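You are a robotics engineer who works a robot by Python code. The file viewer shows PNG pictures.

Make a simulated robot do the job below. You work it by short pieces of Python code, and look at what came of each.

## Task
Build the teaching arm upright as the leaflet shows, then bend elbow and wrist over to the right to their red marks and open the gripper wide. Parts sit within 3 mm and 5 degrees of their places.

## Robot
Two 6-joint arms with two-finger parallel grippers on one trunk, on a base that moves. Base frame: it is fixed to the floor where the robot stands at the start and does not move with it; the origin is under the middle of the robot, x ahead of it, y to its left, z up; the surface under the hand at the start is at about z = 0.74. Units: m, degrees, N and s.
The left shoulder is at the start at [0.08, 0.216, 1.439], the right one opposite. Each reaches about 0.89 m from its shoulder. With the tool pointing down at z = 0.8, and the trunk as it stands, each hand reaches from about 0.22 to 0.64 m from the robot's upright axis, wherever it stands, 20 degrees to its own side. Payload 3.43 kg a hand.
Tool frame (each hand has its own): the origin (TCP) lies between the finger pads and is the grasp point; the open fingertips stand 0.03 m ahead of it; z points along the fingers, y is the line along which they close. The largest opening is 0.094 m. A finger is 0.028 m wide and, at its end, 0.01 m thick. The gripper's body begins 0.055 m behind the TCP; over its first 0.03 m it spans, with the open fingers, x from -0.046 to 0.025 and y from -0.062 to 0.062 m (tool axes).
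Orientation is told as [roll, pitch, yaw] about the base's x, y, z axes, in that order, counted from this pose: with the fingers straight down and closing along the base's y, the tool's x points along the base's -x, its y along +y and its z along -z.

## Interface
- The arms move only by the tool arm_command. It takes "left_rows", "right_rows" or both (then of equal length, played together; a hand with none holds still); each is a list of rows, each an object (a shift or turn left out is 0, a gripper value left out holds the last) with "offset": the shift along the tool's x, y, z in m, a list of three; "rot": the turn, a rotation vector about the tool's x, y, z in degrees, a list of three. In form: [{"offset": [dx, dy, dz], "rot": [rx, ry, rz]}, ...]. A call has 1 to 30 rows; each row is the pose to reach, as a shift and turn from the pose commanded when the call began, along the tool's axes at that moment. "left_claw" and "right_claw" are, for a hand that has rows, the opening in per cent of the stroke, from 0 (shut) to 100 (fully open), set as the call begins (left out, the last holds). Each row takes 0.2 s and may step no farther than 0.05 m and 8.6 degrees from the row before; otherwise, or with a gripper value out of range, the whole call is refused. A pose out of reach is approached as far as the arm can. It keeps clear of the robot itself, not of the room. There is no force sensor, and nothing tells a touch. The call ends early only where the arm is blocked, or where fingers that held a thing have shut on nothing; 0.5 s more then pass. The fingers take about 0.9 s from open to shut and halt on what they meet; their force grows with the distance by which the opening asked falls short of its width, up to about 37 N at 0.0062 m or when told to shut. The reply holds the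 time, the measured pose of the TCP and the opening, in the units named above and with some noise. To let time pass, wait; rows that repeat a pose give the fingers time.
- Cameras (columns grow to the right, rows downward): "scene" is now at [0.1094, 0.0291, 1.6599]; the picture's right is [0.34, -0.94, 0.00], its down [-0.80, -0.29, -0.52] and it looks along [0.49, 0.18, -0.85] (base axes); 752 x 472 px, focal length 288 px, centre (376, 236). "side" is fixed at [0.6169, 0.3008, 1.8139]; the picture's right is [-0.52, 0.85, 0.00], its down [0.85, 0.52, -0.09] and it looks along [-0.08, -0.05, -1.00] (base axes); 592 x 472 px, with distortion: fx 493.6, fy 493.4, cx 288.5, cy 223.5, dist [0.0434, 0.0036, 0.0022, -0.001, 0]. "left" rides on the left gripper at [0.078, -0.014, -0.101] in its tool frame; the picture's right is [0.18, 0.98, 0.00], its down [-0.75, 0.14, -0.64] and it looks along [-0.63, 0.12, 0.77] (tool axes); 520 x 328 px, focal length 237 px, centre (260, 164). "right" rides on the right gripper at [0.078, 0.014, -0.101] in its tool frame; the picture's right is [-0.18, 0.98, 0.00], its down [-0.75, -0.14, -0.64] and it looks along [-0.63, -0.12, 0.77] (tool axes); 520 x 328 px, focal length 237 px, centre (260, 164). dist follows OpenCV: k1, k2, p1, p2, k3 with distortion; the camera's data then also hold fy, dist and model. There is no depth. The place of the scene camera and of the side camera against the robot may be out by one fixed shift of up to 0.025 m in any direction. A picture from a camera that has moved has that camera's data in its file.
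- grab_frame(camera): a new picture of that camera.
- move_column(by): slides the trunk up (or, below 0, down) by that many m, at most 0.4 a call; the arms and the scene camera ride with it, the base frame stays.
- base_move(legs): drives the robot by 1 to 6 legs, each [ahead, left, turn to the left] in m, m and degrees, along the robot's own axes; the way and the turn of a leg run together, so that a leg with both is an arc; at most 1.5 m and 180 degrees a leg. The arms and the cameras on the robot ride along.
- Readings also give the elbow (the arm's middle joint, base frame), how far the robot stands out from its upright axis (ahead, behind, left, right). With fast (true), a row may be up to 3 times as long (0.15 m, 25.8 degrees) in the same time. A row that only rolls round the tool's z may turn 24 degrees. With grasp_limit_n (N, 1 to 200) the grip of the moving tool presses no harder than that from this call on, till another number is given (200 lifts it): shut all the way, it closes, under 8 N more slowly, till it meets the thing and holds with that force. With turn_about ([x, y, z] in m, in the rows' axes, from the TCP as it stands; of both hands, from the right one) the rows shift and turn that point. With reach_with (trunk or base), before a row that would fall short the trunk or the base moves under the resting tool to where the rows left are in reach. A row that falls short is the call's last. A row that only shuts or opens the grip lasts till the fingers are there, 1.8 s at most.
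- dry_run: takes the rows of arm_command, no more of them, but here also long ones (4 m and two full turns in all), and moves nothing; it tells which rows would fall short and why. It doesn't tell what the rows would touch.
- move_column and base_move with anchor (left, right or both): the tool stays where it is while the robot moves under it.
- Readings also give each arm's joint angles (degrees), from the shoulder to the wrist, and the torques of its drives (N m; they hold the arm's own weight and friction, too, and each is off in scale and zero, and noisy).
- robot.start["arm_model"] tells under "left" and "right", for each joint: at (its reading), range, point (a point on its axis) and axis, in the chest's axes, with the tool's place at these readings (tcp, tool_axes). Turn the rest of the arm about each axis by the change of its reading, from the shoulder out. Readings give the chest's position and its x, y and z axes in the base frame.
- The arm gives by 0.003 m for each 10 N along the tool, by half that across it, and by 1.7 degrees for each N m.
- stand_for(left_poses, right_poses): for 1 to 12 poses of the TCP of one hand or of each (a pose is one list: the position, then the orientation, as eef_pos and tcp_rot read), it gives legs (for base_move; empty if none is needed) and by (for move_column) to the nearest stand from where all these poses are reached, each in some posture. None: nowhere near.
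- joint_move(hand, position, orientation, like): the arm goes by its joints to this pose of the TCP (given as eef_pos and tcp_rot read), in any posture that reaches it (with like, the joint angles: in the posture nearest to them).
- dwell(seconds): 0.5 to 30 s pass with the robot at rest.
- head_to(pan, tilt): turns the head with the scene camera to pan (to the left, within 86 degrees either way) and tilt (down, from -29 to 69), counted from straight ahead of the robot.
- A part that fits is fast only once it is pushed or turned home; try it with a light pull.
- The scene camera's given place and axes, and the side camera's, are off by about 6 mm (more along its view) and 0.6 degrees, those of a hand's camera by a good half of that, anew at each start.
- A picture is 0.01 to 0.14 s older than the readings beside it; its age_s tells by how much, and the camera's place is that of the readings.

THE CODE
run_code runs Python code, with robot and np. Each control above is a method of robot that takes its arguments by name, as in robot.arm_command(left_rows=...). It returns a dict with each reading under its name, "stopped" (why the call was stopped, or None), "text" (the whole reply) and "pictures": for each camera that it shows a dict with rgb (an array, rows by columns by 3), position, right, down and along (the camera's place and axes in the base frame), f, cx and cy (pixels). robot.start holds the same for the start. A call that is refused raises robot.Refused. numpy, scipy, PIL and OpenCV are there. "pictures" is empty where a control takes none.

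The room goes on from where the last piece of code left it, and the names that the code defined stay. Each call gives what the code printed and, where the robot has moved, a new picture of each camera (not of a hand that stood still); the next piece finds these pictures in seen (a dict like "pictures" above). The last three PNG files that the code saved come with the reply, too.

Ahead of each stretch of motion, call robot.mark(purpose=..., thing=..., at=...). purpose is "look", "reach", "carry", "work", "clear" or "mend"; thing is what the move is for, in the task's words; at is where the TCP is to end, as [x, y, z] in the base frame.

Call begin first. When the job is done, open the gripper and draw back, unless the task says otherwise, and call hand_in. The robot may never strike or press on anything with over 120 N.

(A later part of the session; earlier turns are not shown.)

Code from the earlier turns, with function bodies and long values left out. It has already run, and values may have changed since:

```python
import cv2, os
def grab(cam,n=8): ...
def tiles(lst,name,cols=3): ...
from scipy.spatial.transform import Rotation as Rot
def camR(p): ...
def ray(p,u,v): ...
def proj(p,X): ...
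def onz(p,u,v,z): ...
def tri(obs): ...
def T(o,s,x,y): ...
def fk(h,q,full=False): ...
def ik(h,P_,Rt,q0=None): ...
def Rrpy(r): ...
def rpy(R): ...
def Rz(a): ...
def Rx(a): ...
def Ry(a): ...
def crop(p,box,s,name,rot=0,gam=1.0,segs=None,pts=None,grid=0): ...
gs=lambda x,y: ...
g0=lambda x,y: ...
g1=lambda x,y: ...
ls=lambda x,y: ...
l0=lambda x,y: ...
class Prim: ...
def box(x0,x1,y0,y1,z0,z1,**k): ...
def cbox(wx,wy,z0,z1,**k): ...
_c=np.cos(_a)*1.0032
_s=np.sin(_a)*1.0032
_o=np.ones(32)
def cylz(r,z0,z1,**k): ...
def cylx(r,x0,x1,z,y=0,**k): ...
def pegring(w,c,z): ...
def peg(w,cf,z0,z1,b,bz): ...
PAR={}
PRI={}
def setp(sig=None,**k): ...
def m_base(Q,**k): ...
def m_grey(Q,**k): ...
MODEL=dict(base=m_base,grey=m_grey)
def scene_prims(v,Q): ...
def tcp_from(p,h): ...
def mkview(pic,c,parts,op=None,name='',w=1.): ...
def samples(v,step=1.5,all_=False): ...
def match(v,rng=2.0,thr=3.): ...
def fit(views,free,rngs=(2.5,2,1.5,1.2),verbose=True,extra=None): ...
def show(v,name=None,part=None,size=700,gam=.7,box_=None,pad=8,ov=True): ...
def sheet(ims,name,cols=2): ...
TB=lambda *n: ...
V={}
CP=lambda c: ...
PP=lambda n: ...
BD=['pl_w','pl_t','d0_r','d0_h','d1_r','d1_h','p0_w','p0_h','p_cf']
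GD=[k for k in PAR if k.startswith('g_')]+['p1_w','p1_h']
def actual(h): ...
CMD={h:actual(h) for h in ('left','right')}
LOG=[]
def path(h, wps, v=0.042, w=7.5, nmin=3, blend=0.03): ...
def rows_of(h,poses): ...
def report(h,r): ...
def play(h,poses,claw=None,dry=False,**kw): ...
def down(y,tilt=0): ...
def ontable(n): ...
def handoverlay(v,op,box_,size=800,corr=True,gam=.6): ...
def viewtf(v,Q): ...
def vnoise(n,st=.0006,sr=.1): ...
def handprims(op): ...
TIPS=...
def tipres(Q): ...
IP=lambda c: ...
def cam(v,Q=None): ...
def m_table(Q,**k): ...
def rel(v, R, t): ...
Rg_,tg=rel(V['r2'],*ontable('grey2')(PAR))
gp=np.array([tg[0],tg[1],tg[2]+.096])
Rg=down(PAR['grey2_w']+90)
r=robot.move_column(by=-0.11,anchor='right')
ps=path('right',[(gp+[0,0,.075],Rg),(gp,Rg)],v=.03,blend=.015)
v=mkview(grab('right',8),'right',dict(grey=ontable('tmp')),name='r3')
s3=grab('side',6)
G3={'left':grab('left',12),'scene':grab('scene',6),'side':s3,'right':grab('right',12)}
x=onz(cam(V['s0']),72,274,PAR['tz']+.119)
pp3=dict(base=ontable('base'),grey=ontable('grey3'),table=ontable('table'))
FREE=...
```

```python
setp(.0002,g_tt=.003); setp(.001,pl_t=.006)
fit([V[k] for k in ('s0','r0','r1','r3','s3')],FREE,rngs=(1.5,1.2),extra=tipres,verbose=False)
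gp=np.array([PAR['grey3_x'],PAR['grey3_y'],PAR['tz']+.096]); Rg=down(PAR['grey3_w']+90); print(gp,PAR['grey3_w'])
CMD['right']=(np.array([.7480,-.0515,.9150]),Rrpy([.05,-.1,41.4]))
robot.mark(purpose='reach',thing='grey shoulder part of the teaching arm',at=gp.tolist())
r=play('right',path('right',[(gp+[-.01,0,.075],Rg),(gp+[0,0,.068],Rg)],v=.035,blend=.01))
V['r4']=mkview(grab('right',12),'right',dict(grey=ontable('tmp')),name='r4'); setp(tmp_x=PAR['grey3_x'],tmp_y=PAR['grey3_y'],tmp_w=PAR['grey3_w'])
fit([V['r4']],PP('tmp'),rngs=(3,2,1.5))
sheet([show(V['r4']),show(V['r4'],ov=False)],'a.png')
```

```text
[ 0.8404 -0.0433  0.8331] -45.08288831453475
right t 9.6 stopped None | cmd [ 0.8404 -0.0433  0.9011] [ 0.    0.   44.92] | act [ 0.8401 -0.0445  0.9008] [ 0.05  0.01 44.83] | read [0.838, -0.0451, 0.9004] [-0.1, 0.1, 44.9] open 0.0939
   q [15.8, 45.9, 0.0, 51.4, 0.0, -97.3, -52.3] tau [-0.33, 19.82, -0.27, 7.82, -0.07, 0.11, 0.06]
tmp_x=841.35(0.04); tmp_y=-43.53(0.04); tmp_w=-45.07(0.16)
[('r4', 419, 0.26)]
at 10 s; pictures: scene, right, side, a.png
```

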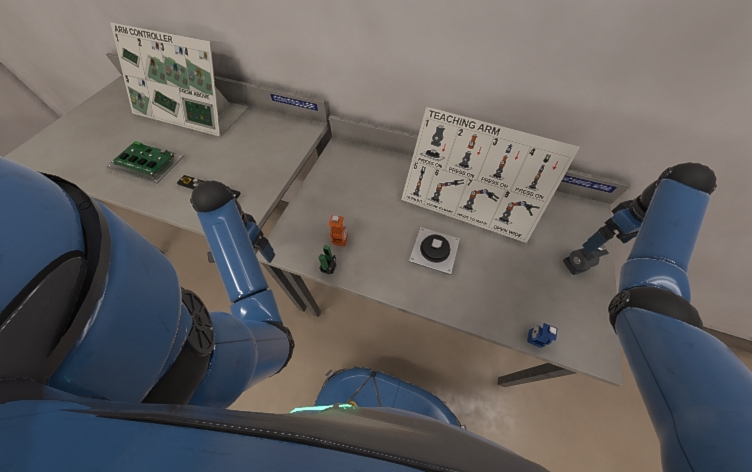

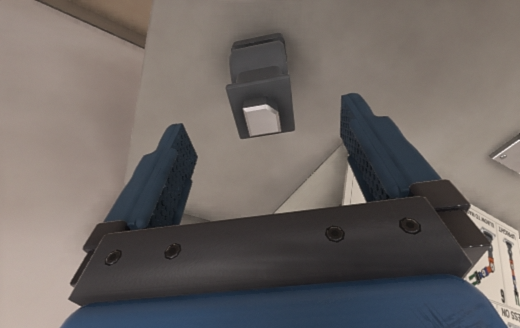

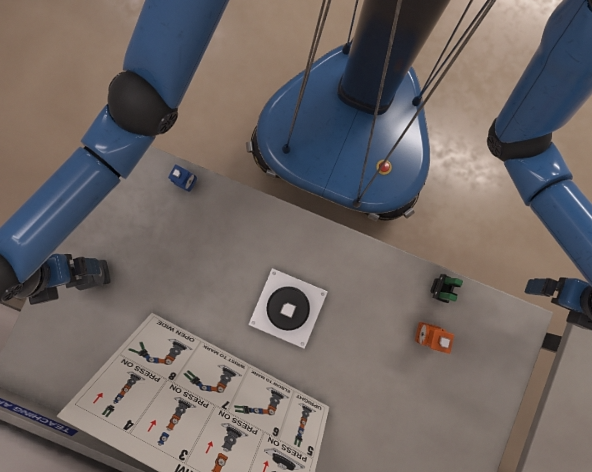

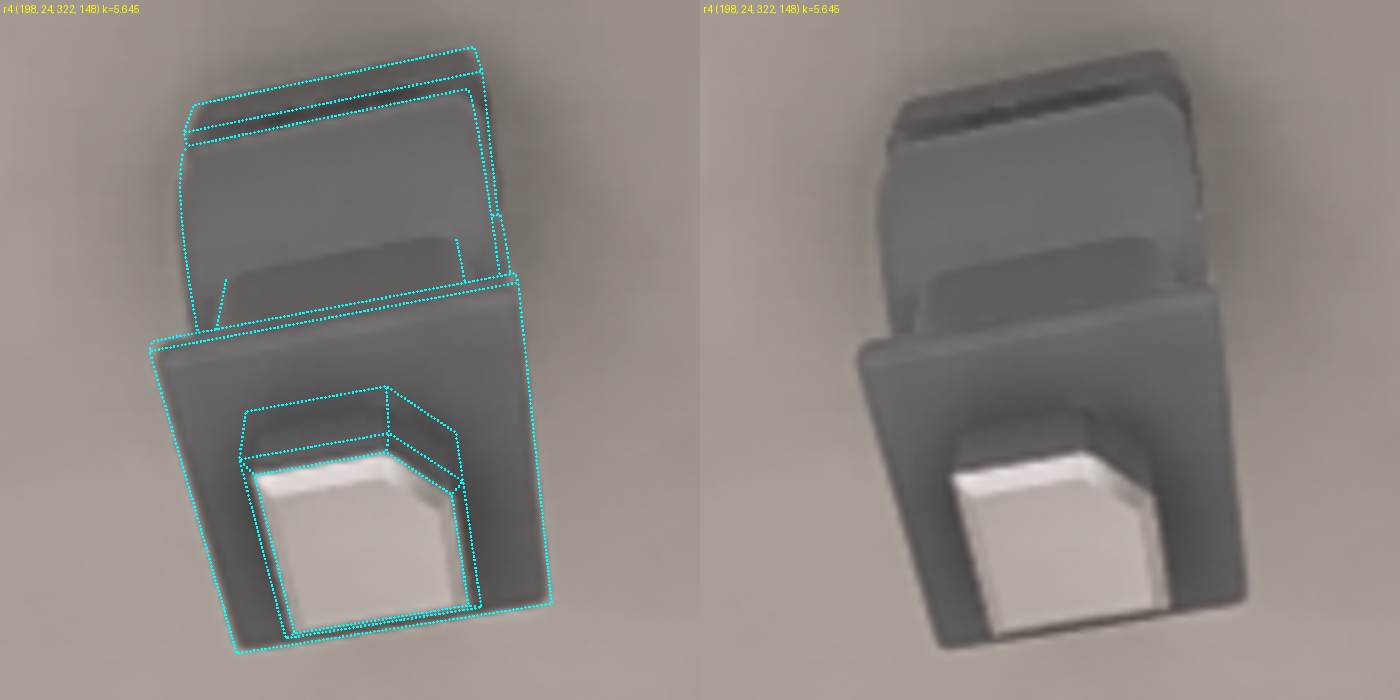

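```python
def peg(w,cf,z0,z1,b,bz):
    c=cf*w
    return [Prim(pegring(w,c,z0),pegring(w,c,z1-bz),name='peg',use=False),Prim(pegring(w,c,z1-bz),pegring(w-2*b,c-1.17*b,z1),name='pegtop')]
setp(.001,p0_w=.026,p1_w=.022,p_b=.002); setp(.002,p0_h=.014,p1_h=.014)
V['r4']['parts']=dict(grey=ontable('grey3'),table=ontable('table')); vnoise('r4',.0008,.1)
FREE+=CP('r4')+['p_b']
fit([V[k] for k in ('s0','r0','r1','r3','s3','r4')],FREE,rngs=(2,2,1.5,1.2),extra=tipres)
_,t=rel(V['r4'],*ontable('grey3')(PAR)); err=CMD['right'][0]-actual('right')[0]
gp=t+[0,0,.096]+err; Rg=down(PAR['grey3_w']+90); print(gp)
r=play('right',path('right',[(gp,Rg)],v=.025),claw=75)
V['r5']=mkview(grab('right',12),'right',dict(grey=ontable('grey3')),name='r5',op=r['right_opening'])
r=play('right',[CMD['right']],claw=0)
V['r6']=mkview(grab('right',12),'right',dict(grey=ontable('grey3')),name='r6',op=r['right_opening'])
sheet([show(V['r4'],part='grey',size=600),show(V['r5'],size=600),show(V['r6'],size=600)],'a.png',3)
```

```text
side_tx=5.44(1.93); side_ty=5.86(2.19); side_tz=10.24(1.67); side_rx=0.32(0.11); side_ry=-0.38(0.10); side_rz=-0.01(0.11); right_tx=-2.32(0.27); right_ty=-2.43(0.41); right_tz=4.97(0.52); right_rx=-0.21(0.09); right_ry=0.19(0.09); right_rz=0.03(0.09); r0_tx=0.01(0.77); r0_ty=0.16(0.78); r0_tz=0.39(0.51); r0_rx=-0.05(0.07); r0_ry=0.03(0.09); r0_rz=-0.04(0.09); r1_tx=0.03(0.70); r1_ty=-0.19(0.75); r1_tz=0.11(0.57); r1_rx=0.04(0.07); r1_ry=0.01(0.09); r1_rz=-0.04(0.07); r3_tx=0.28(0.55); r3_ty=-0.00(0.55); r3_tz=-0.34(0.48); r3_rx=0.02(0.07); r3_ry=0.02(0.08); r3_rz=0.11(0.07); odo_x=0.19(1.07); odo_y=2.21(1.44); odo_w=-0.09(0.10); base_x=690.61(0.75); base_y=343.32(0.74); base_w=8.72(0.12); grey_x=747.63(0.65); grey_y=-51.83(0.58); grey_w=-48.57(0.31); grey3_x=841.22(0.68); grey3_y=-43.28(0.56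); grey3_w=-45.17(0.18); table_x=562.94(0.82); table_y=-200.37(0.85); table_w=8.71(0.11); tb_l=1033.17(2.14); tz=737.23(0.99); tip_hw=13.47(0.10); tip_z=29.81(0.49); pl_w=128.40(0.28); pl_t=7.91(0.19); d0_r=45.23(0.12); d0_h=15.19(0.23); d1_r=40.69(0.13); d1_h=28.99(0.26); p0_w=25.76(0.19); p0_h=14.28(0.30); p_cf=0.30(0.01); g_fw=50.36(0.24); g_fh=17.99(0.38); g_r=28.50(0.11); g_l=44.07(0.22); g_z=46.61(0.31); g_hr=10.70(0.17); g_nx=32.71(0.55); g_ny=33.29(0.63); g_h=104.91(0.37); g_tt=3.06(0.19); g_tw=43.20(0.17); g_ht=2.02(0.24); p1_w=22.06(0.12); p1_h=14.30(0.17); left_tx=3.36(0.92); left_ty=-1.18(0.91); left_tz=0.04(0.55); left_rx=0.02(0.32); left_ry=0.07(0.31); left_rz=-0.07(0.15); r4_tx=-0.32(0.57); r4_ty=0.02(0.57); r4_tz=-0.10(0.54); r4_rx=0.06(0.08); r4_ry=-0.04(0.08); r4_rz=-0.02(0.09); p_b=0.02(0.07)
[('s0', 1127, 0.16), ('r0', 1347, 0.12), ('r1', 787, 0.18), ('r3', 632, 0.17), ('s3', 671, 0.15), ('r4', 461, 0.17)]
[ 0.8417 -0.0423  0.8337]
right t 11.1 stopped None | cmd [ 0.8417 -0.0423  0.8337] [ 0.    0.   44.83] | act [ 0.8423 -0.0408  0.8351] [ 0.09 -0.03 44.9 ] | read [0.8415, -0.0414, 0.8352] [-0.1, 0.0, 44.9] open 0.0708
   q [15.6, 48.9, 0.0, 33.3, 0.0, -82.3, -52.1] tau [-0.17, 20.23, -1.08, 7.07, -0.02, -0.12, 0.09]
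right t 12.6 stopped None | cmd [ 0.8417 -0.0423  0.8337] [ 0.    0.   44.83] | act [ 0.8398 -0.0421  0.835 ] [ 0.05  0.07 44.86] | read [0.8397, -0.0422, 0.8342] [0.0, 0.1, 44.9] open 0.0477
   q [15.6, 49.1, 0.0, 33.0, 0.0, -82.2, -52.1] tau [-0.15, 20.89, -0.44, 8.04, 0.11, 0.0, 0.11]
at 13 s; pictures: scene, right, side, a.png
```

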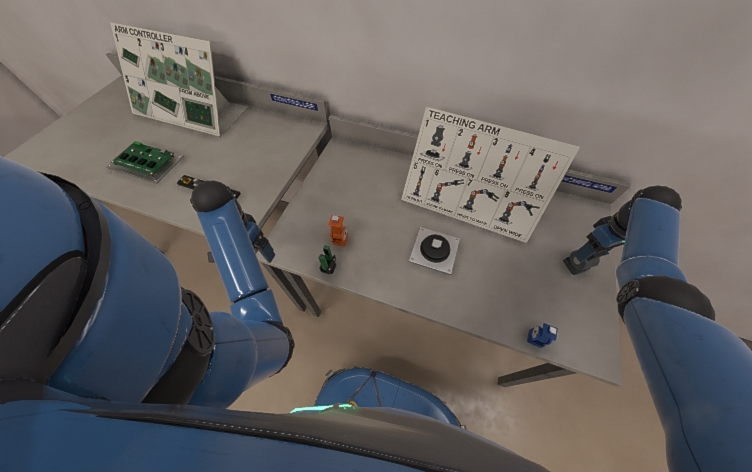

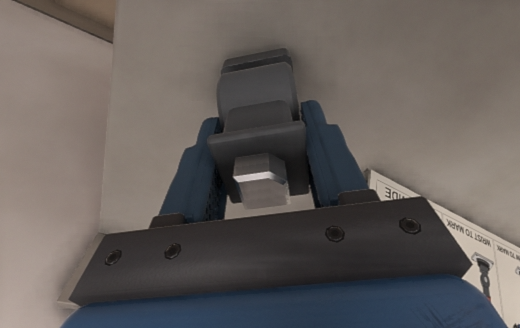

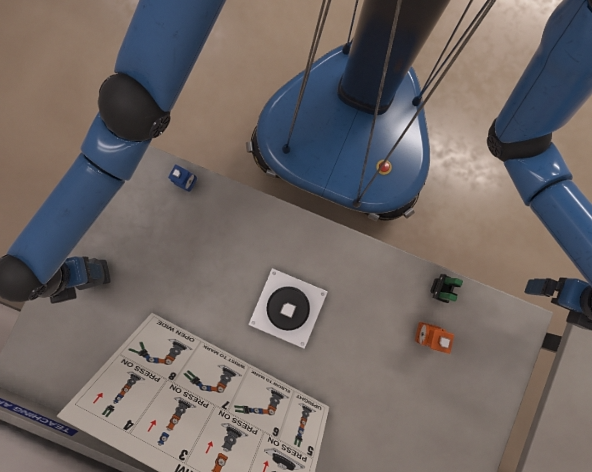

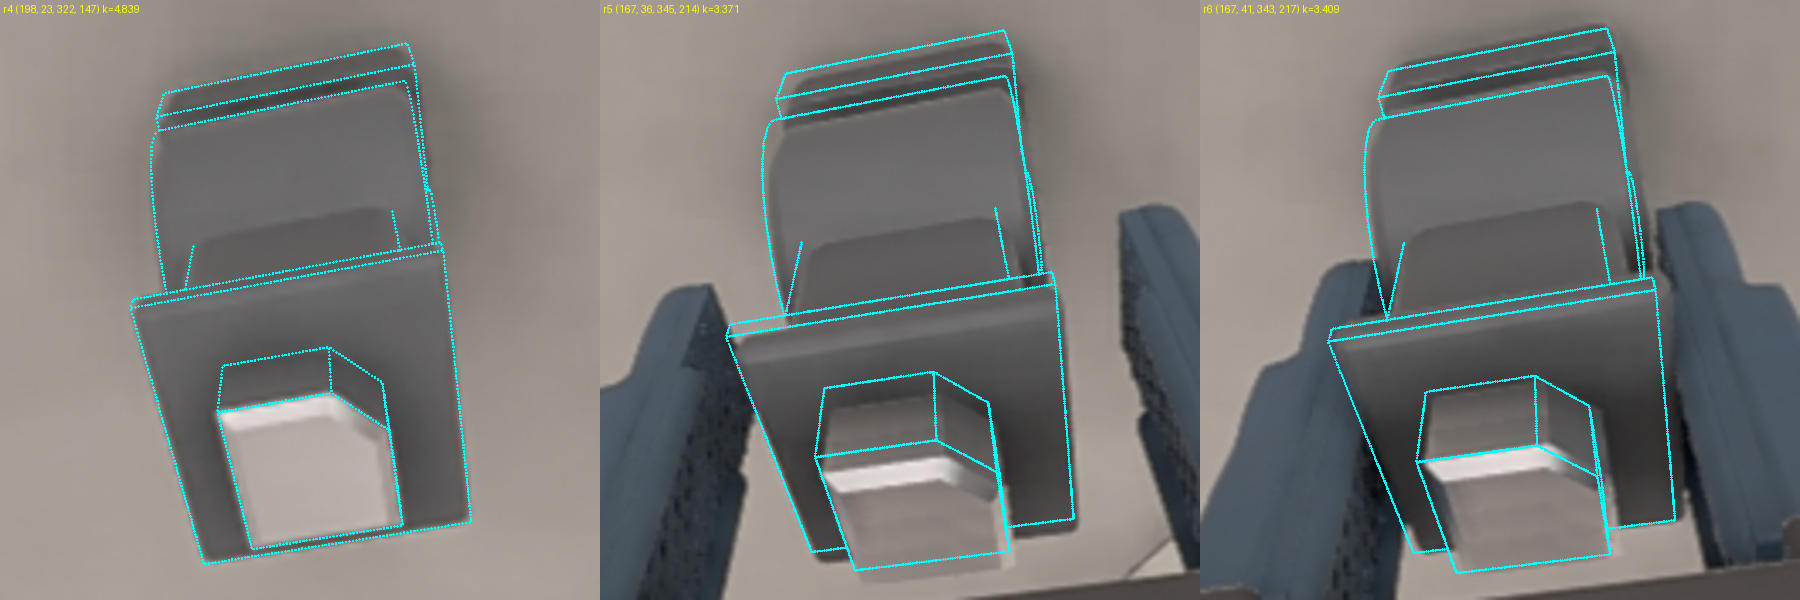

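```python
v=mkview(grab('right',12),'right',dict(grey=ontable('grey3')),name='r6',op=.0477); V['r6']=v
sheet([handoverlay(v,.0477,(170,40,360,230),size=900),crop(v['pic'],(170,40,360,230),900/190,None,gam=.5)],'a.png')
print(robot.grab_frame(camera='right').keys())
```

```text
dict_keys(['stopped', 'text', 'taken', 'pictures'])
at 13 s; pictures: a.png
```

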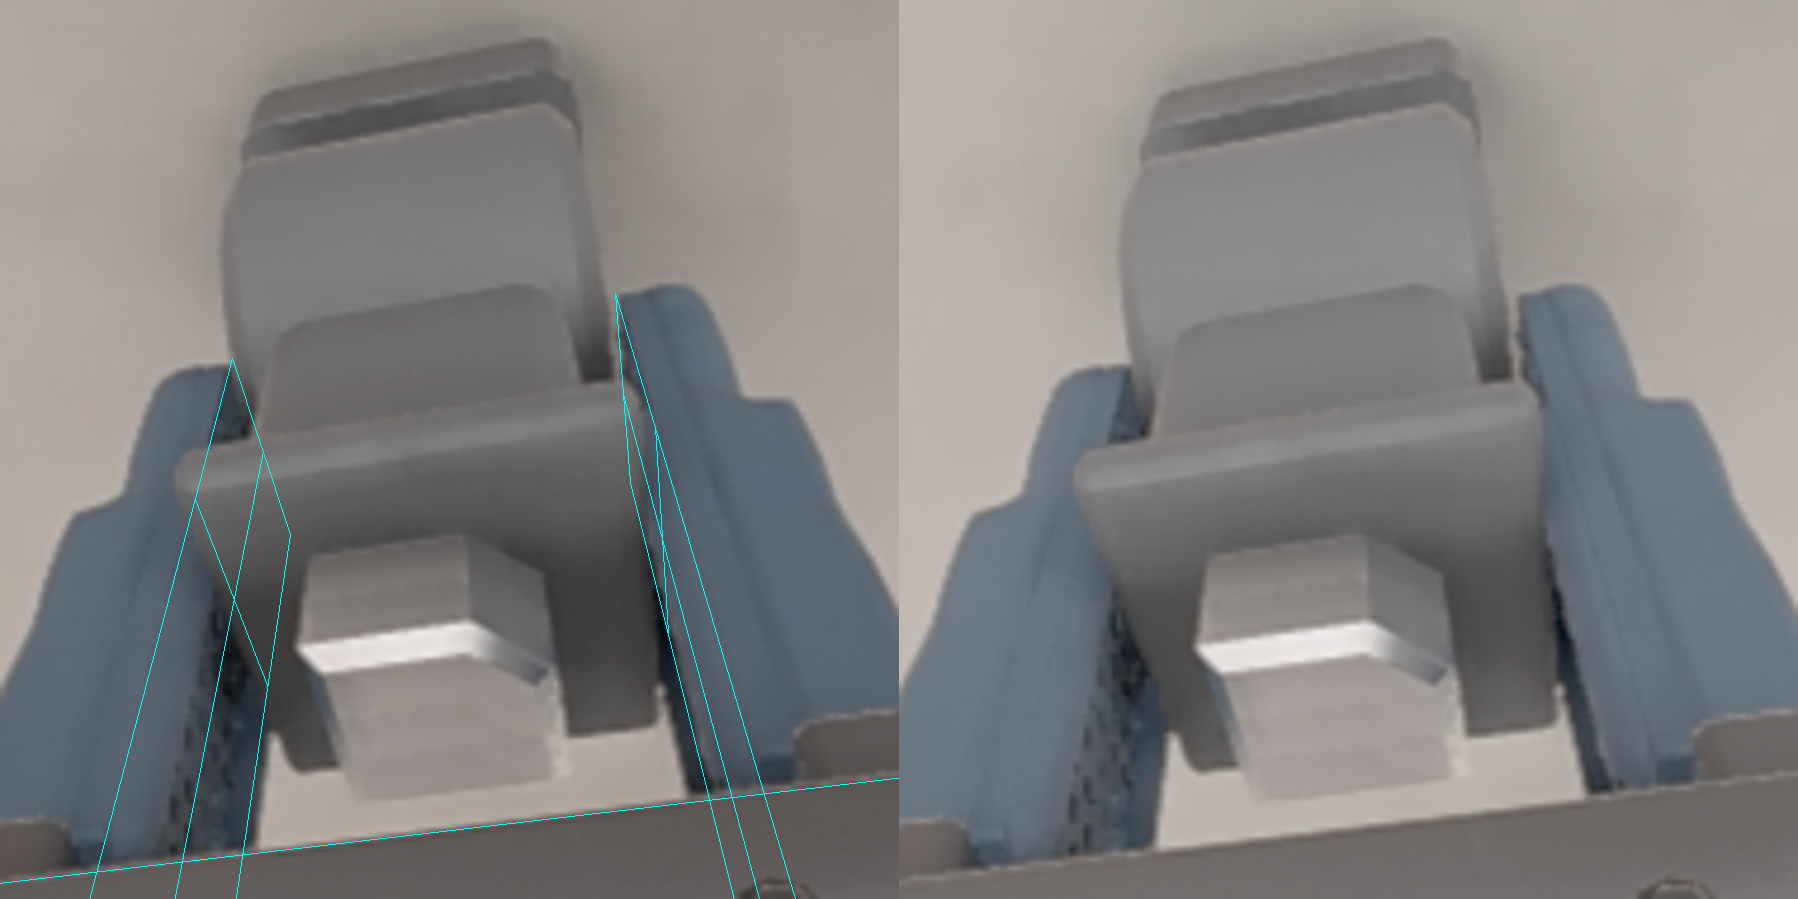

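```python
def frx(r0,r1,x0,x1,z,**k): return Prim(np.c_[_o*x0,r0*_c,z+r0*_s],np.c_[_o*x1,r1*_c,z+r1*_s],smooth=True,**k)
def m_grey(Q,**k):
    l=Q['g_l']/2; c=Q['g_c']; r=Q['g_r']; z=Q['g_z']
    return [cbox(Q['g_fw'],Q['g_fw'],0,Q['g_fh'],name='foot'),cylx(r,-l+c,l-c,z,name='drum'),frx(r,r-c,l-c,l,z,name='drum'),frx(r,r-c,-l+c,-l,z,name='drum'),cylx(Q['g_hr'],-l-Q['g_ht'],-l,z,name='hub'),
      cbox(Q['g_nx'],Q['g_ny'],z,Q['g_h']-Q['g_tt'],name='neck',use=False),cbox(Q['g_tw'],Q['g_tw'],Q['g_h']-Q['g_tt'],Q['g_h'],name='flange')]+peg(Q['p1_w'],Q['p_cf'],Q['g_h'],Q['g_h']+Q['p1_h'],Q['p_b'],Q['p_b'])
def peg(w,cf,z0,z1,b,bz):
    c=cf*w
    return [Prim(pegring(w,c,z0),pegring(w,c,z1-bz),name='peg',use=False),Prim(pegring(w,c,z1-bz),pegring(w-2*b,c-.586*b,z1),name='pegtop')]
MODEL['grey']=m_grey; setp(.0005,g_c=.002,g_ht=.001); setp(.002,g_l=.047); setp(.0001,p_b=.0018); setp(.002,p1_h=.014,p0_h=.014)
GD=[k for k in PAR if k.startswith('g_')]+['p1_w','p1_h']
def held(v,n,kw=None):
    # pose of a held part: tool pose of the view times grip transform n
    def f(Q):
        A,b=viewtf(v,Q); R,t=v['tcp']; R=A@R; t=A@t+b; Rg_,tg_=grip(n,Q)
        return (R@Rg_,R@tg_+t) if kw is None else (R@Rg_,R@tg_+t,kw(Q))
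    return f
GR={}
def grip(n,Q=None):
    Q=PAR if Q is None else Q; R,t=GR[n]; D=cv2.Rodrigues(np.radians([Q[f'{n}_r{i}'] for i in 'xyz']))[0]
    return D@R,D@t+np.array([Q[f'{n}_t{i}'] for i in 'xyz'])
def setgrip(n,Rtool,ttool,Rp,tp,st=.002,sr=.7):
    GR[n]=(Rtool.T@Rp,Rtool.T@(tp-ttool)); vnoise(n,st,sr)
setgrip('gG',down(90),np.array([0,0,.097]),np.eye(3),np.zeros(3))
B=np.array([PAR['base_x'],PAR['base_y'],PAR['tz']]); Rb=down(PAR['base_w']+90)
zseat=PAR['tz']+PAR['d1_h']; hov=np.array([B[0],B[1],zseat+.014+.012+.097]); print(zseat,hov)
p0,R_=CMD['right']
robot.mark(purpose='carry',thing='grey shoulder part of the teaching arm',at=[B[0],B[1],zseat+.097])
ps=path('right',[(p0+[0,0,.035],R_),(np.array([.80,0.,.905]),down(55)),(hov+[0,0,.022],Rb),(hov,Rb)],v=.038,blend=.02)
r=play('right',ps)
v=V['r7']=mkview(grab('right',12),'right',{},name='r7',op=r['right_opening']); vnoise('r7',.001,.1)
v['parts']=dict(base=ontable('base'),grey=held(v,'gG'))
fit([v],CP('r7')+CP('gG'),rngs=(4,3,2,1.5))
sheet([show(v,size=900),show(v,size=900,ov=False)],'a.png')
```

```text
0.766215903615178 [0.6906 0.3433 0.8892]
right t 16.1 stopped None | cmd [0.6906 0.3433 0.8892] [ 0.    0.   98.72] | act [0.6876 0.3426 0.8898] [-0.21 -0.11 98.92] | read [0.6877, 0.3427, 0.8889] [-0.2, 0.0, 99.0] open 0.0477
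   q [-26.2, 33.1, 0.0, 72.3, 0.0, -105.3, -64.4] tau [-0.21, 17.85, -0.82, 8.29, 0.08, -0.08, 0.02]
r7_tx=0.74(0.24); r7_ty=-1.06(0.24); r7_tz=-1.06(0.15); r7_rx=-0.02(0.09); r7_ry=-0.10(0.09); r7_rz=-0.08(0.06); gG_tx=1.45(0.09); gG_ty=0.25(0.03); gG_tz=-2.96(0.11); gG_rx=-0.99(0.07); gG_ry=0.51(0.05); gG_rz=-0.55(0.14)
[('r7', 1059, 0.28)]
at 16 s; pictures: scene, right, side, a.png
```

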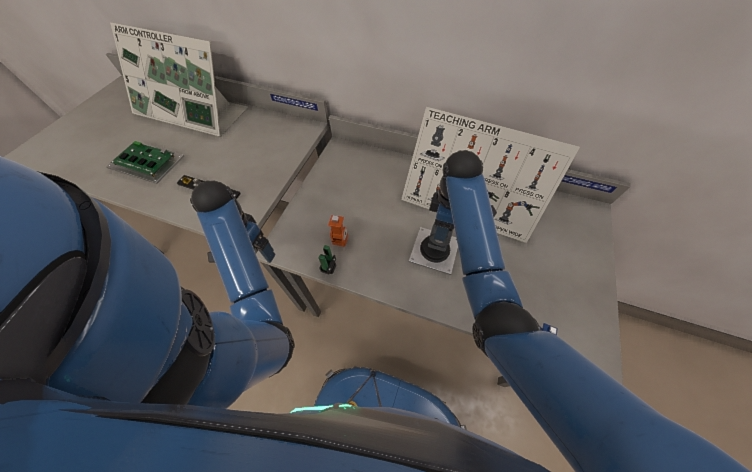

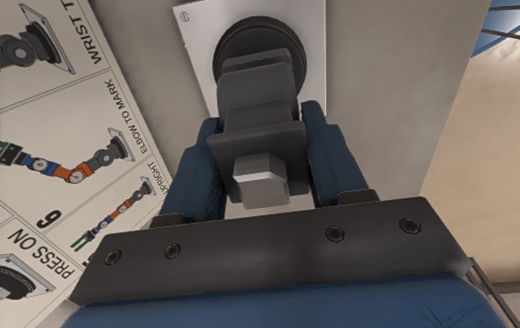

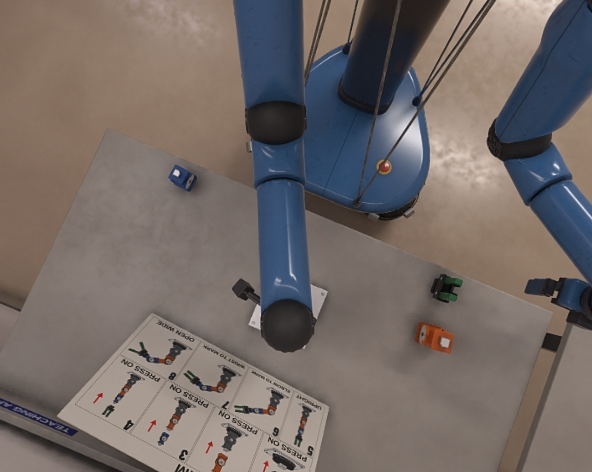

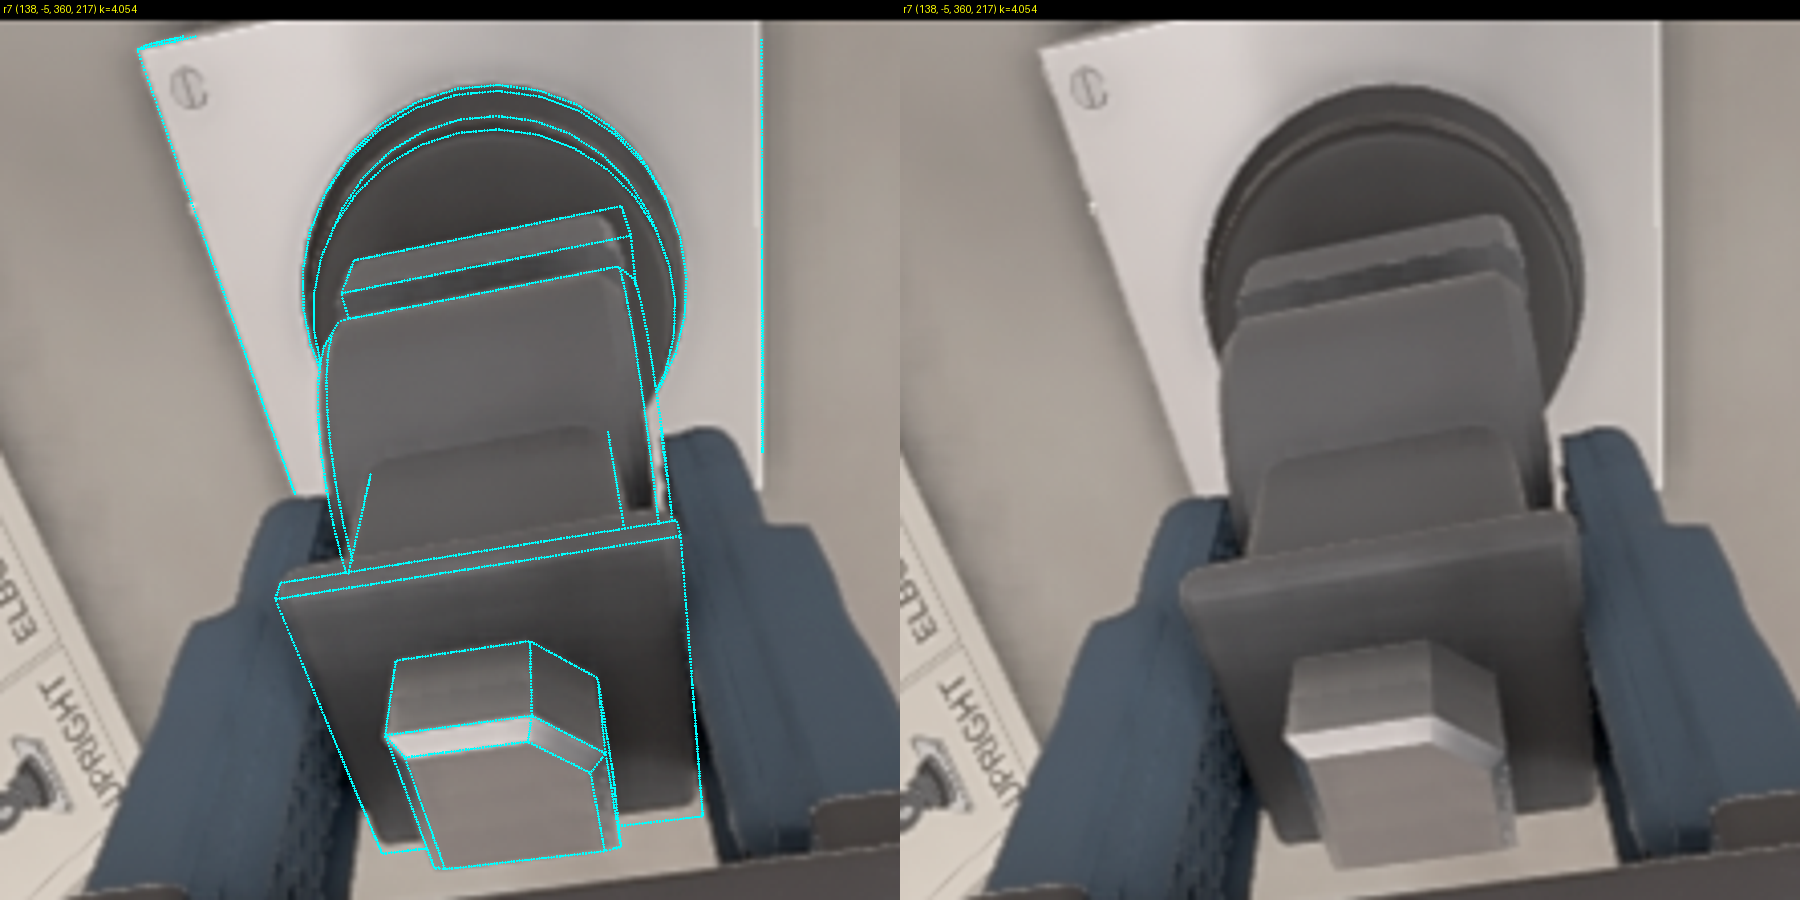

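```python
from scipy.spatial import ConvexHull
class Hull:
    def __init__(s,V,use=True,name='',crease=40): s.V=V; s.use=use; s.name=name; s.smooth=True; s.n=-1; s.crease=crease; s._h=None
    def tf(s,R,t): return Hull(s.V@R.T+t,s.use,s.name,s.crease)
    def h(s):
        if s._h is None: s._h=ConvexHull(s.V)
        return s._h
    def planes(s):
        E=np.unique(s.h().equations.round(7),axis=0); return E[:,:3],-E[:,3]
    def edges(s,o):
        h=s.h(); E=h.equations; fr=E[:,:3]@o+E[:,3]>0; out=[]; cc=np.cos(np.radians(s.crease))
        for i,(sx,nb) in enumerate(zip(h.simplices,h.neighbors)):
            for k in range(3):
                j=nb[k]
                if j<i: continue
                if fr[i]!=fr[j] or (fr[i] and E[i,:3]@E[j,:3]<cc): out.append((sx[(k+1)%3],sx[(k+2)%3],fr[i]!=fr[j]))
        return out
_oct=np.array([[np.cos(a)*np.cos(e),np.sin(a)*np.cos(e),np.sin(e)] for e in np.radians([0,30,60]) for a in np.radians([0,30,60,90])]+[[0,0,1]])
_sg=np.array([[x,y,z] for x in(-1,1) for y in(-1,1) for z in(-1,1)])
def rbox(wx,wy,z0,z1,r,c=(0,0),**k):
    r=min(abs(r),abs(z1-z0)/2-1e-5,wx/2-1e-5,wy/2-1e-5); h=np.array([wx/2-r,wy/2-r,(z1-z0)/2-r])
    return Hull((_sg[:,None]*(h+r*_oct)[None]).reshape(-1,3)+[c[0],c[1],(z0+z1)/2],**k)
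def ccylx(r,x0,x1,z,c,y=0,**k):
    return Hull(np.vstack([np.c_[_o*x,y+rr*_c,z+rr*_s] for x,rr in((x0,r-c),(x0+c,r),(x1-c,r),(x1,r-c))]),crease=60,**k)
def ccylz(r,z0,z1,c,**k):
    return Hull(np.vstack([np.c_[rr*_c,rr*_s,_o*z] for z,rr in((z0,r-c),(z0+c,r),(z1-c,r),(z1,r-c))]),crease=60,**k)
def m_grey(Q,**k):
    l=Q['g_l']/2; z=Q['g_z']
    return [rbox(Q['g_fw'],Q['g_fw'],0,Q['g_fh'],Q['g_fr'],name='foot'),ccylx(Q['g_r'],-l,l,z,Q['g_c'],name='drum'),cylx(Q['g_hr'],-l-Q['g_ht'],-l,z,name='hub'),
      rbox(Q['g_nx'],Q['g_ny'],z,Q['g_h']-.001,.003,name='neck',use=False),rbox(Q['g_tw'],Q['g_tw'],Q['g_h']-Q['g_tt'],Q['g_h'],Q['g_tr'],name='flange')]+peg(Q['p1_w'],Q['p_cf'],Q['g_h'],Q['g_h']+Q['p1_h'],Q['p_b'],Q['p_b'])
def m_base(Q,**k):
    return [rbox(Q['pl_w'],Q['pl_w'],0,Q['pl_t'],.001,name='plate'),ccylz(Q['d0_r'],Q['pl_t'],Q['d0_h'],.0006,name='d0'),ccylz(Q['d1_r'],Q['d0_h']-.003,Q['d1_h'],.0008,name='d1')]+peg(Q['p0_w'],Q['p_cf'],Q['d1_h'],Q['d1_h']+Q['p0_h'],Q['p_b'],Q['p_b'])+[cylz(Q['d1_r']-.0005,Q['d1_h']-.00031,Q['d1_h']-.0003,name='d1top')]
MODEL.update(grey=m_grey,base=m_base); setp(.0007,g_fr=.0025,g_tr=.0015,g_tt=.004,g_ht=.0015); setp(.002,g_l=.044,g_tw=.045,g_fw=.051); setp(.0003,p_b=.0018)
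GD=[k for k in PAR if k.startswith('g_')]+['p1_w','p1_h']
for k in ('r0','r1','r3','r4','r5','r7'): vnoise(k,.0011,.1)
PAR['r5_tx']=-.0012;PAR['r5_ty']=-.0012
fit([V['r5']],CP('r5'),rngs=(5,3,2),verbose=False); fit([V['r7']],CP('r7')+CP('gG'),rngs=(4,3,2),verbose=False)
VS=['s0','r0','r1','r3','s3','r4','r5','r7']
FREE=CP('side')+CP('right')+sum([CP(k) for k in VS if k[0]=='r'],[])+CP('gG')+PP('odo')+PP('base')+PP('grey')+PP('grey3')+PP('table')+['tb_l','tz','tip_hw','tip_z','p_b']+BD+GD+CP('left')
fit([V[k] for k in VS],FREE,rngs=(3,2.5,2,2,1.5,1.5,1.2),extra=tipres)
v=V['r7']; R,t=v['parts']['grey'](PAR); Rb_,tb=ontable('base')(PAR)
print('grey in base frame',Rb_.T@(t-tb),Rot.from_matrix(Rb_.T@R).as_euler('xyz',degrees=True),'grip',grip('gG')[1])
sheet([show(V[k],size=600,part=p) for k,p in(('r7',None),('r5',None),('r4','grey'),('r3','grey'),('r1','base'),('r0','base'))],'a.png',3)
crop(v['pic'],(0,100,170,290),7,'b.png',rot=-100)
```

```text
side_tx=4.22(2.00); side_ty=1.26(2.13); side_tz=11.85(1.85); side_rx=0.06(0.11); side_ry=-0.35(0.10); side_rz=-0.04(0.10); right_tx=-2.09(0.24); right_ty=-2.49(0.39); right_tz=4.93(0.50); right_rx=-0.24(0.08); right_ry=0.12(0.08); right_rz=-0.04(0.08); r0_tx=0.07(1.04); r0_ty=0.35(1.04); r0_tz=0.37(0.58); r0_rx=-0.12(0.06); r0_ry=-0.02(0.08); r0_rz=-0.04(0.09); r1_tx=-0.45(0.77); r1_ty=-0.37(0.80); r1_tz=0.74(0.62); r1_rx=0.07(0.06); r1_ry=0.02(0.09); r1_rz=0.05(0.06); r3_tx=0.70(0.61); r3_ty=0.96(0.60); r3_tz=-0.06(0.50); r3_rx=0.01(0.06); r3_ry=0.00(0.08); r3_rz=0.08(0.07); r4_tx=-0.58(0.60); r4_ty=0.55(0.61); r4_tz=1.03(0.53); r4_rx=0.06(0.07); r4_ry=-0.04(0.07); r4_rz=0.00(0.07); r5_tx=-0.64(0.60); r5_ty=-1.02(0.61); r5_tz=-0.34(0.52); r5_rx=0.08(0.06); r5_ry=-0.03(0.07); r5_rz=-0.02(0.09); r7_tx=0.92(0.69); r7_ty=-0.51(0.67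); r7_tz=-1.62(0.52); r7_rx=-0.13(0.09); r7_ry=-0.02(0.08); r7_rz=-0.03(0.08); gG_tx=1.72(0.29); gG_ty=-0.07(0.14); gG_tz=0.09(0.70); gG_rx=0.30(0.07); gG_ry=0.12(0.08); gG_rz=-0.08(0.15); odo_x=0.54(1.28); odo_y=2.64(1.52); odo_w=-0.07(0.10); base_x=690.84(0.67); base_y=342.94(0.76); base_w=8.80(0.11); grey_x=747.33(0.65); grey_y=-51.14(0.60); grey_w=-48.60(0.28); grey3_x=840.94(0.68); grey3_y=-42.84(0.59); grey3_w=-44.99(0.14); table_x=563.83(0.84); table_y=-200.12(0.87); table_w=8.77(0.11); tb_l=1032.57(2.26); tz=737.14(0.93); tip_hw=13.48(0.10); tip_z=29.80(0.47); p_b=1.89(0.04); pl_w=128.56(0.29); pl_t=8.02(0.20); d0_r=45.06(0.12); d0_h=15.60(0.70); d1_r=41.46(0.10); d1_h=28.72(0.17); p0_w=26.63(0.32); p0_h=16.61(0.28); p_cf=0.30(0.00); g_fw=51.67(0.23); g_fh=22.35(0.58); g_r=28.55(0.09); g_l=45.46(0.15); g_z=48.56(0.25); g_hr=10.75(0.13); g_nx=32.00(3.00); g_ny=32.00(3.00); g_h=107.45(0.32); g_tt=6.03(0.22); g_tw=43.36(0.14); g_ht=1.19(0.08); g_c=2.84(0.13); g_fr=4.88(0.30); g_tr=1.94(0.16); p1_w=21.97(0.08); p1_h=15.02(0.12); left_tx=3.36(0.92); left_ty=-1.18(0.90); left_tz=0.03(0.55); left_rx=0.02(0.32); left_ry=0.07(0.31); left_rz=-0.07(0.15)
[('s0', 1085, 0.18), ('r0', 1213, 0.07), ('r1', 689, 0.19), ('r3', 489, 0.16), ('s3', 627, 0.2), ('r4', 576, 0.16), ('r5', 521, 0.08), ('r7', 982, 0.17)]
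grey in base frame [-0.0015 -0.0025  0.054 ] [-0.1448 -0.5146  0.1575] grip [ 0.0019 -0.0006  0.0971]
at 16 s; pictures: a.png, b.png
```

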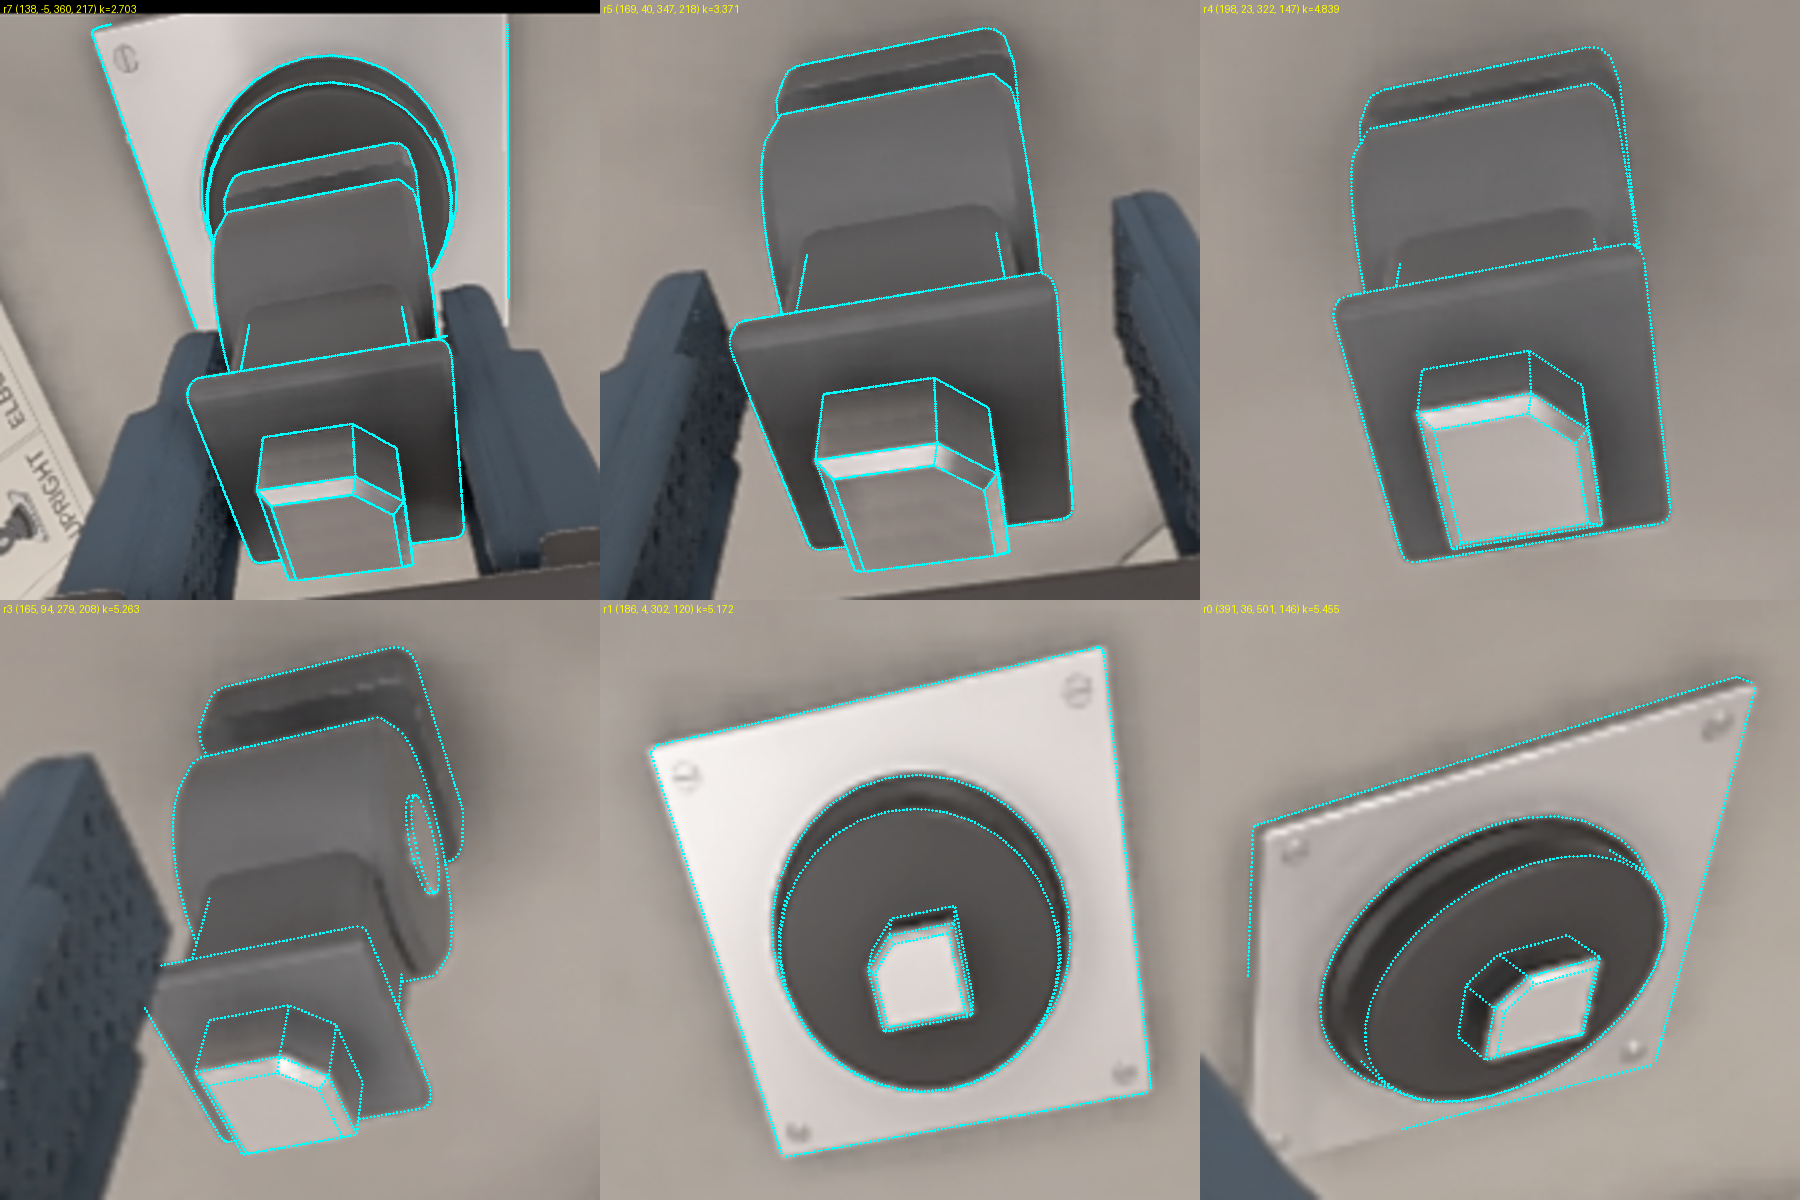

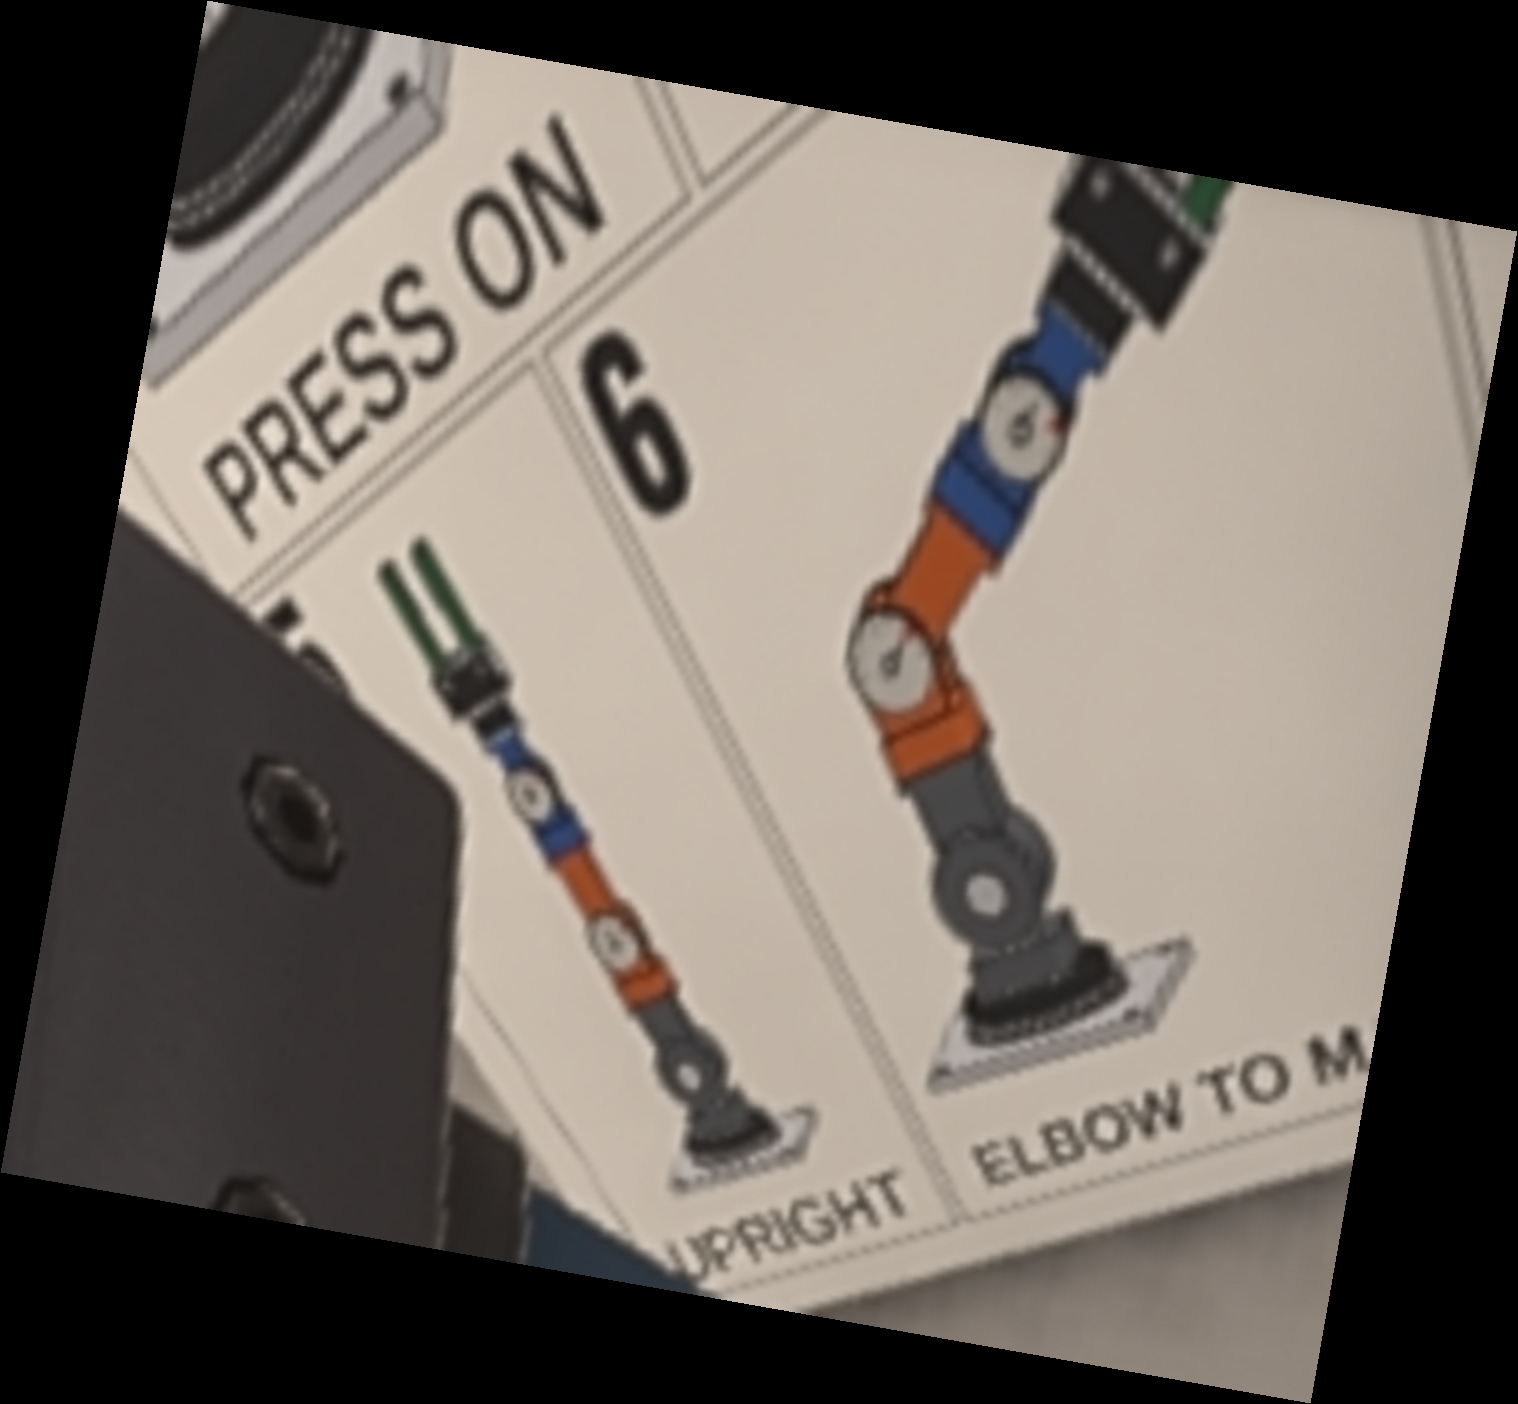

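```python
CNT={'right':10,'left':10}; OP={'right':.0477,'left':.094}
def look(h,parts,heldp=None,n=10,rngs=(4,3,2,1.5,1.2),more=[],verbose=False):
    CNT[h]+=1; nm=h[0]+str(CNT[h]); op=[x[1][h+'_opening'] for x in LOG][-1]
    v=V[nm]=mkview(grab(h,n),h,dict(parts),name=nm,op=op); vnoise(nm,.0011,.1); fr=CP(nm)+list(more)
    if heldp: v['parts'][heldp[0]]=held(v,*heldp[1:]); fr+=CP(heldp[1])
    if rngs: fit([v],fr,rngs=rngs,verbose=verbose)
    return v
def relpose(v,name,seat):
    R,t=v['parts'][name](PAR)[:2]; Rs,ts=seat
    d=Rs.T@(t-ts); e=Rot.from_matrix(Rs.T@R).as_euler('xyz',degrees=True)
    print(v['name'],name,'vs seat mm',(d*1000).round(2),'deg',e.round(2),'| view corr mm',[round(PAR[f"{v['name']}_t{i}"]*1000,1) for i in 'xyz']); return d,e
def servo(h,v,name,seat,dz):
    R,t=v['parts'][name](PAR)[:2]; Rs,ts=seat; D=Rs@R.T; p,Rc=CMD[h]
    return (D@(p-t)+ts+Rs@[0,0,dz],D@Rc)
def seat0(Q=PAR): return Rz(Q['base_w']),np.array([Q['base_x'],Q['base_y'],Q['tz']+Q['d1_h']])
for k in CP('gG'): PRI[k]=PAR[k]
r=play('right',path('right',[servo('right',V['r7'],'grey',seat0(),.0175)],nmin=2))
v=look('right',dict(base=ontable('base')),('grey','gG')); relpose(v,'grey',seat0()); print(grip('gG')[1])
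show(v,'a.png')
```

```text
right t 17.0 stopped None | cmd [0.6926 0.3459 0.8815] [ 0.52 -0.14 98.56] | act [0.6904 0.3462 0.8811] [ 0.47 -0.44 98.57] | read [0.6902, 0.3458, 0.8825] [0.4, -0.3, 98.7] open 0.0477
   q [-26.0, 33.9, 0.0, 69.7, 0.5, -103.8, -64.1] tau [0.93, 17.93, -0.93, 7.8, -0.08, 0.14, -0.05]
r11 grey vs seat mm [ 0.65  0.74 18.01] deg [ 0.2   0.19 -0.18] | view corr mm [np.float64(1.0), np.float64(-1.0), np.float64(-0.1)]
[ 0.0019 -0.0006  0.097 ]
at 17 s; pictures: scene, right, side, a.png
```

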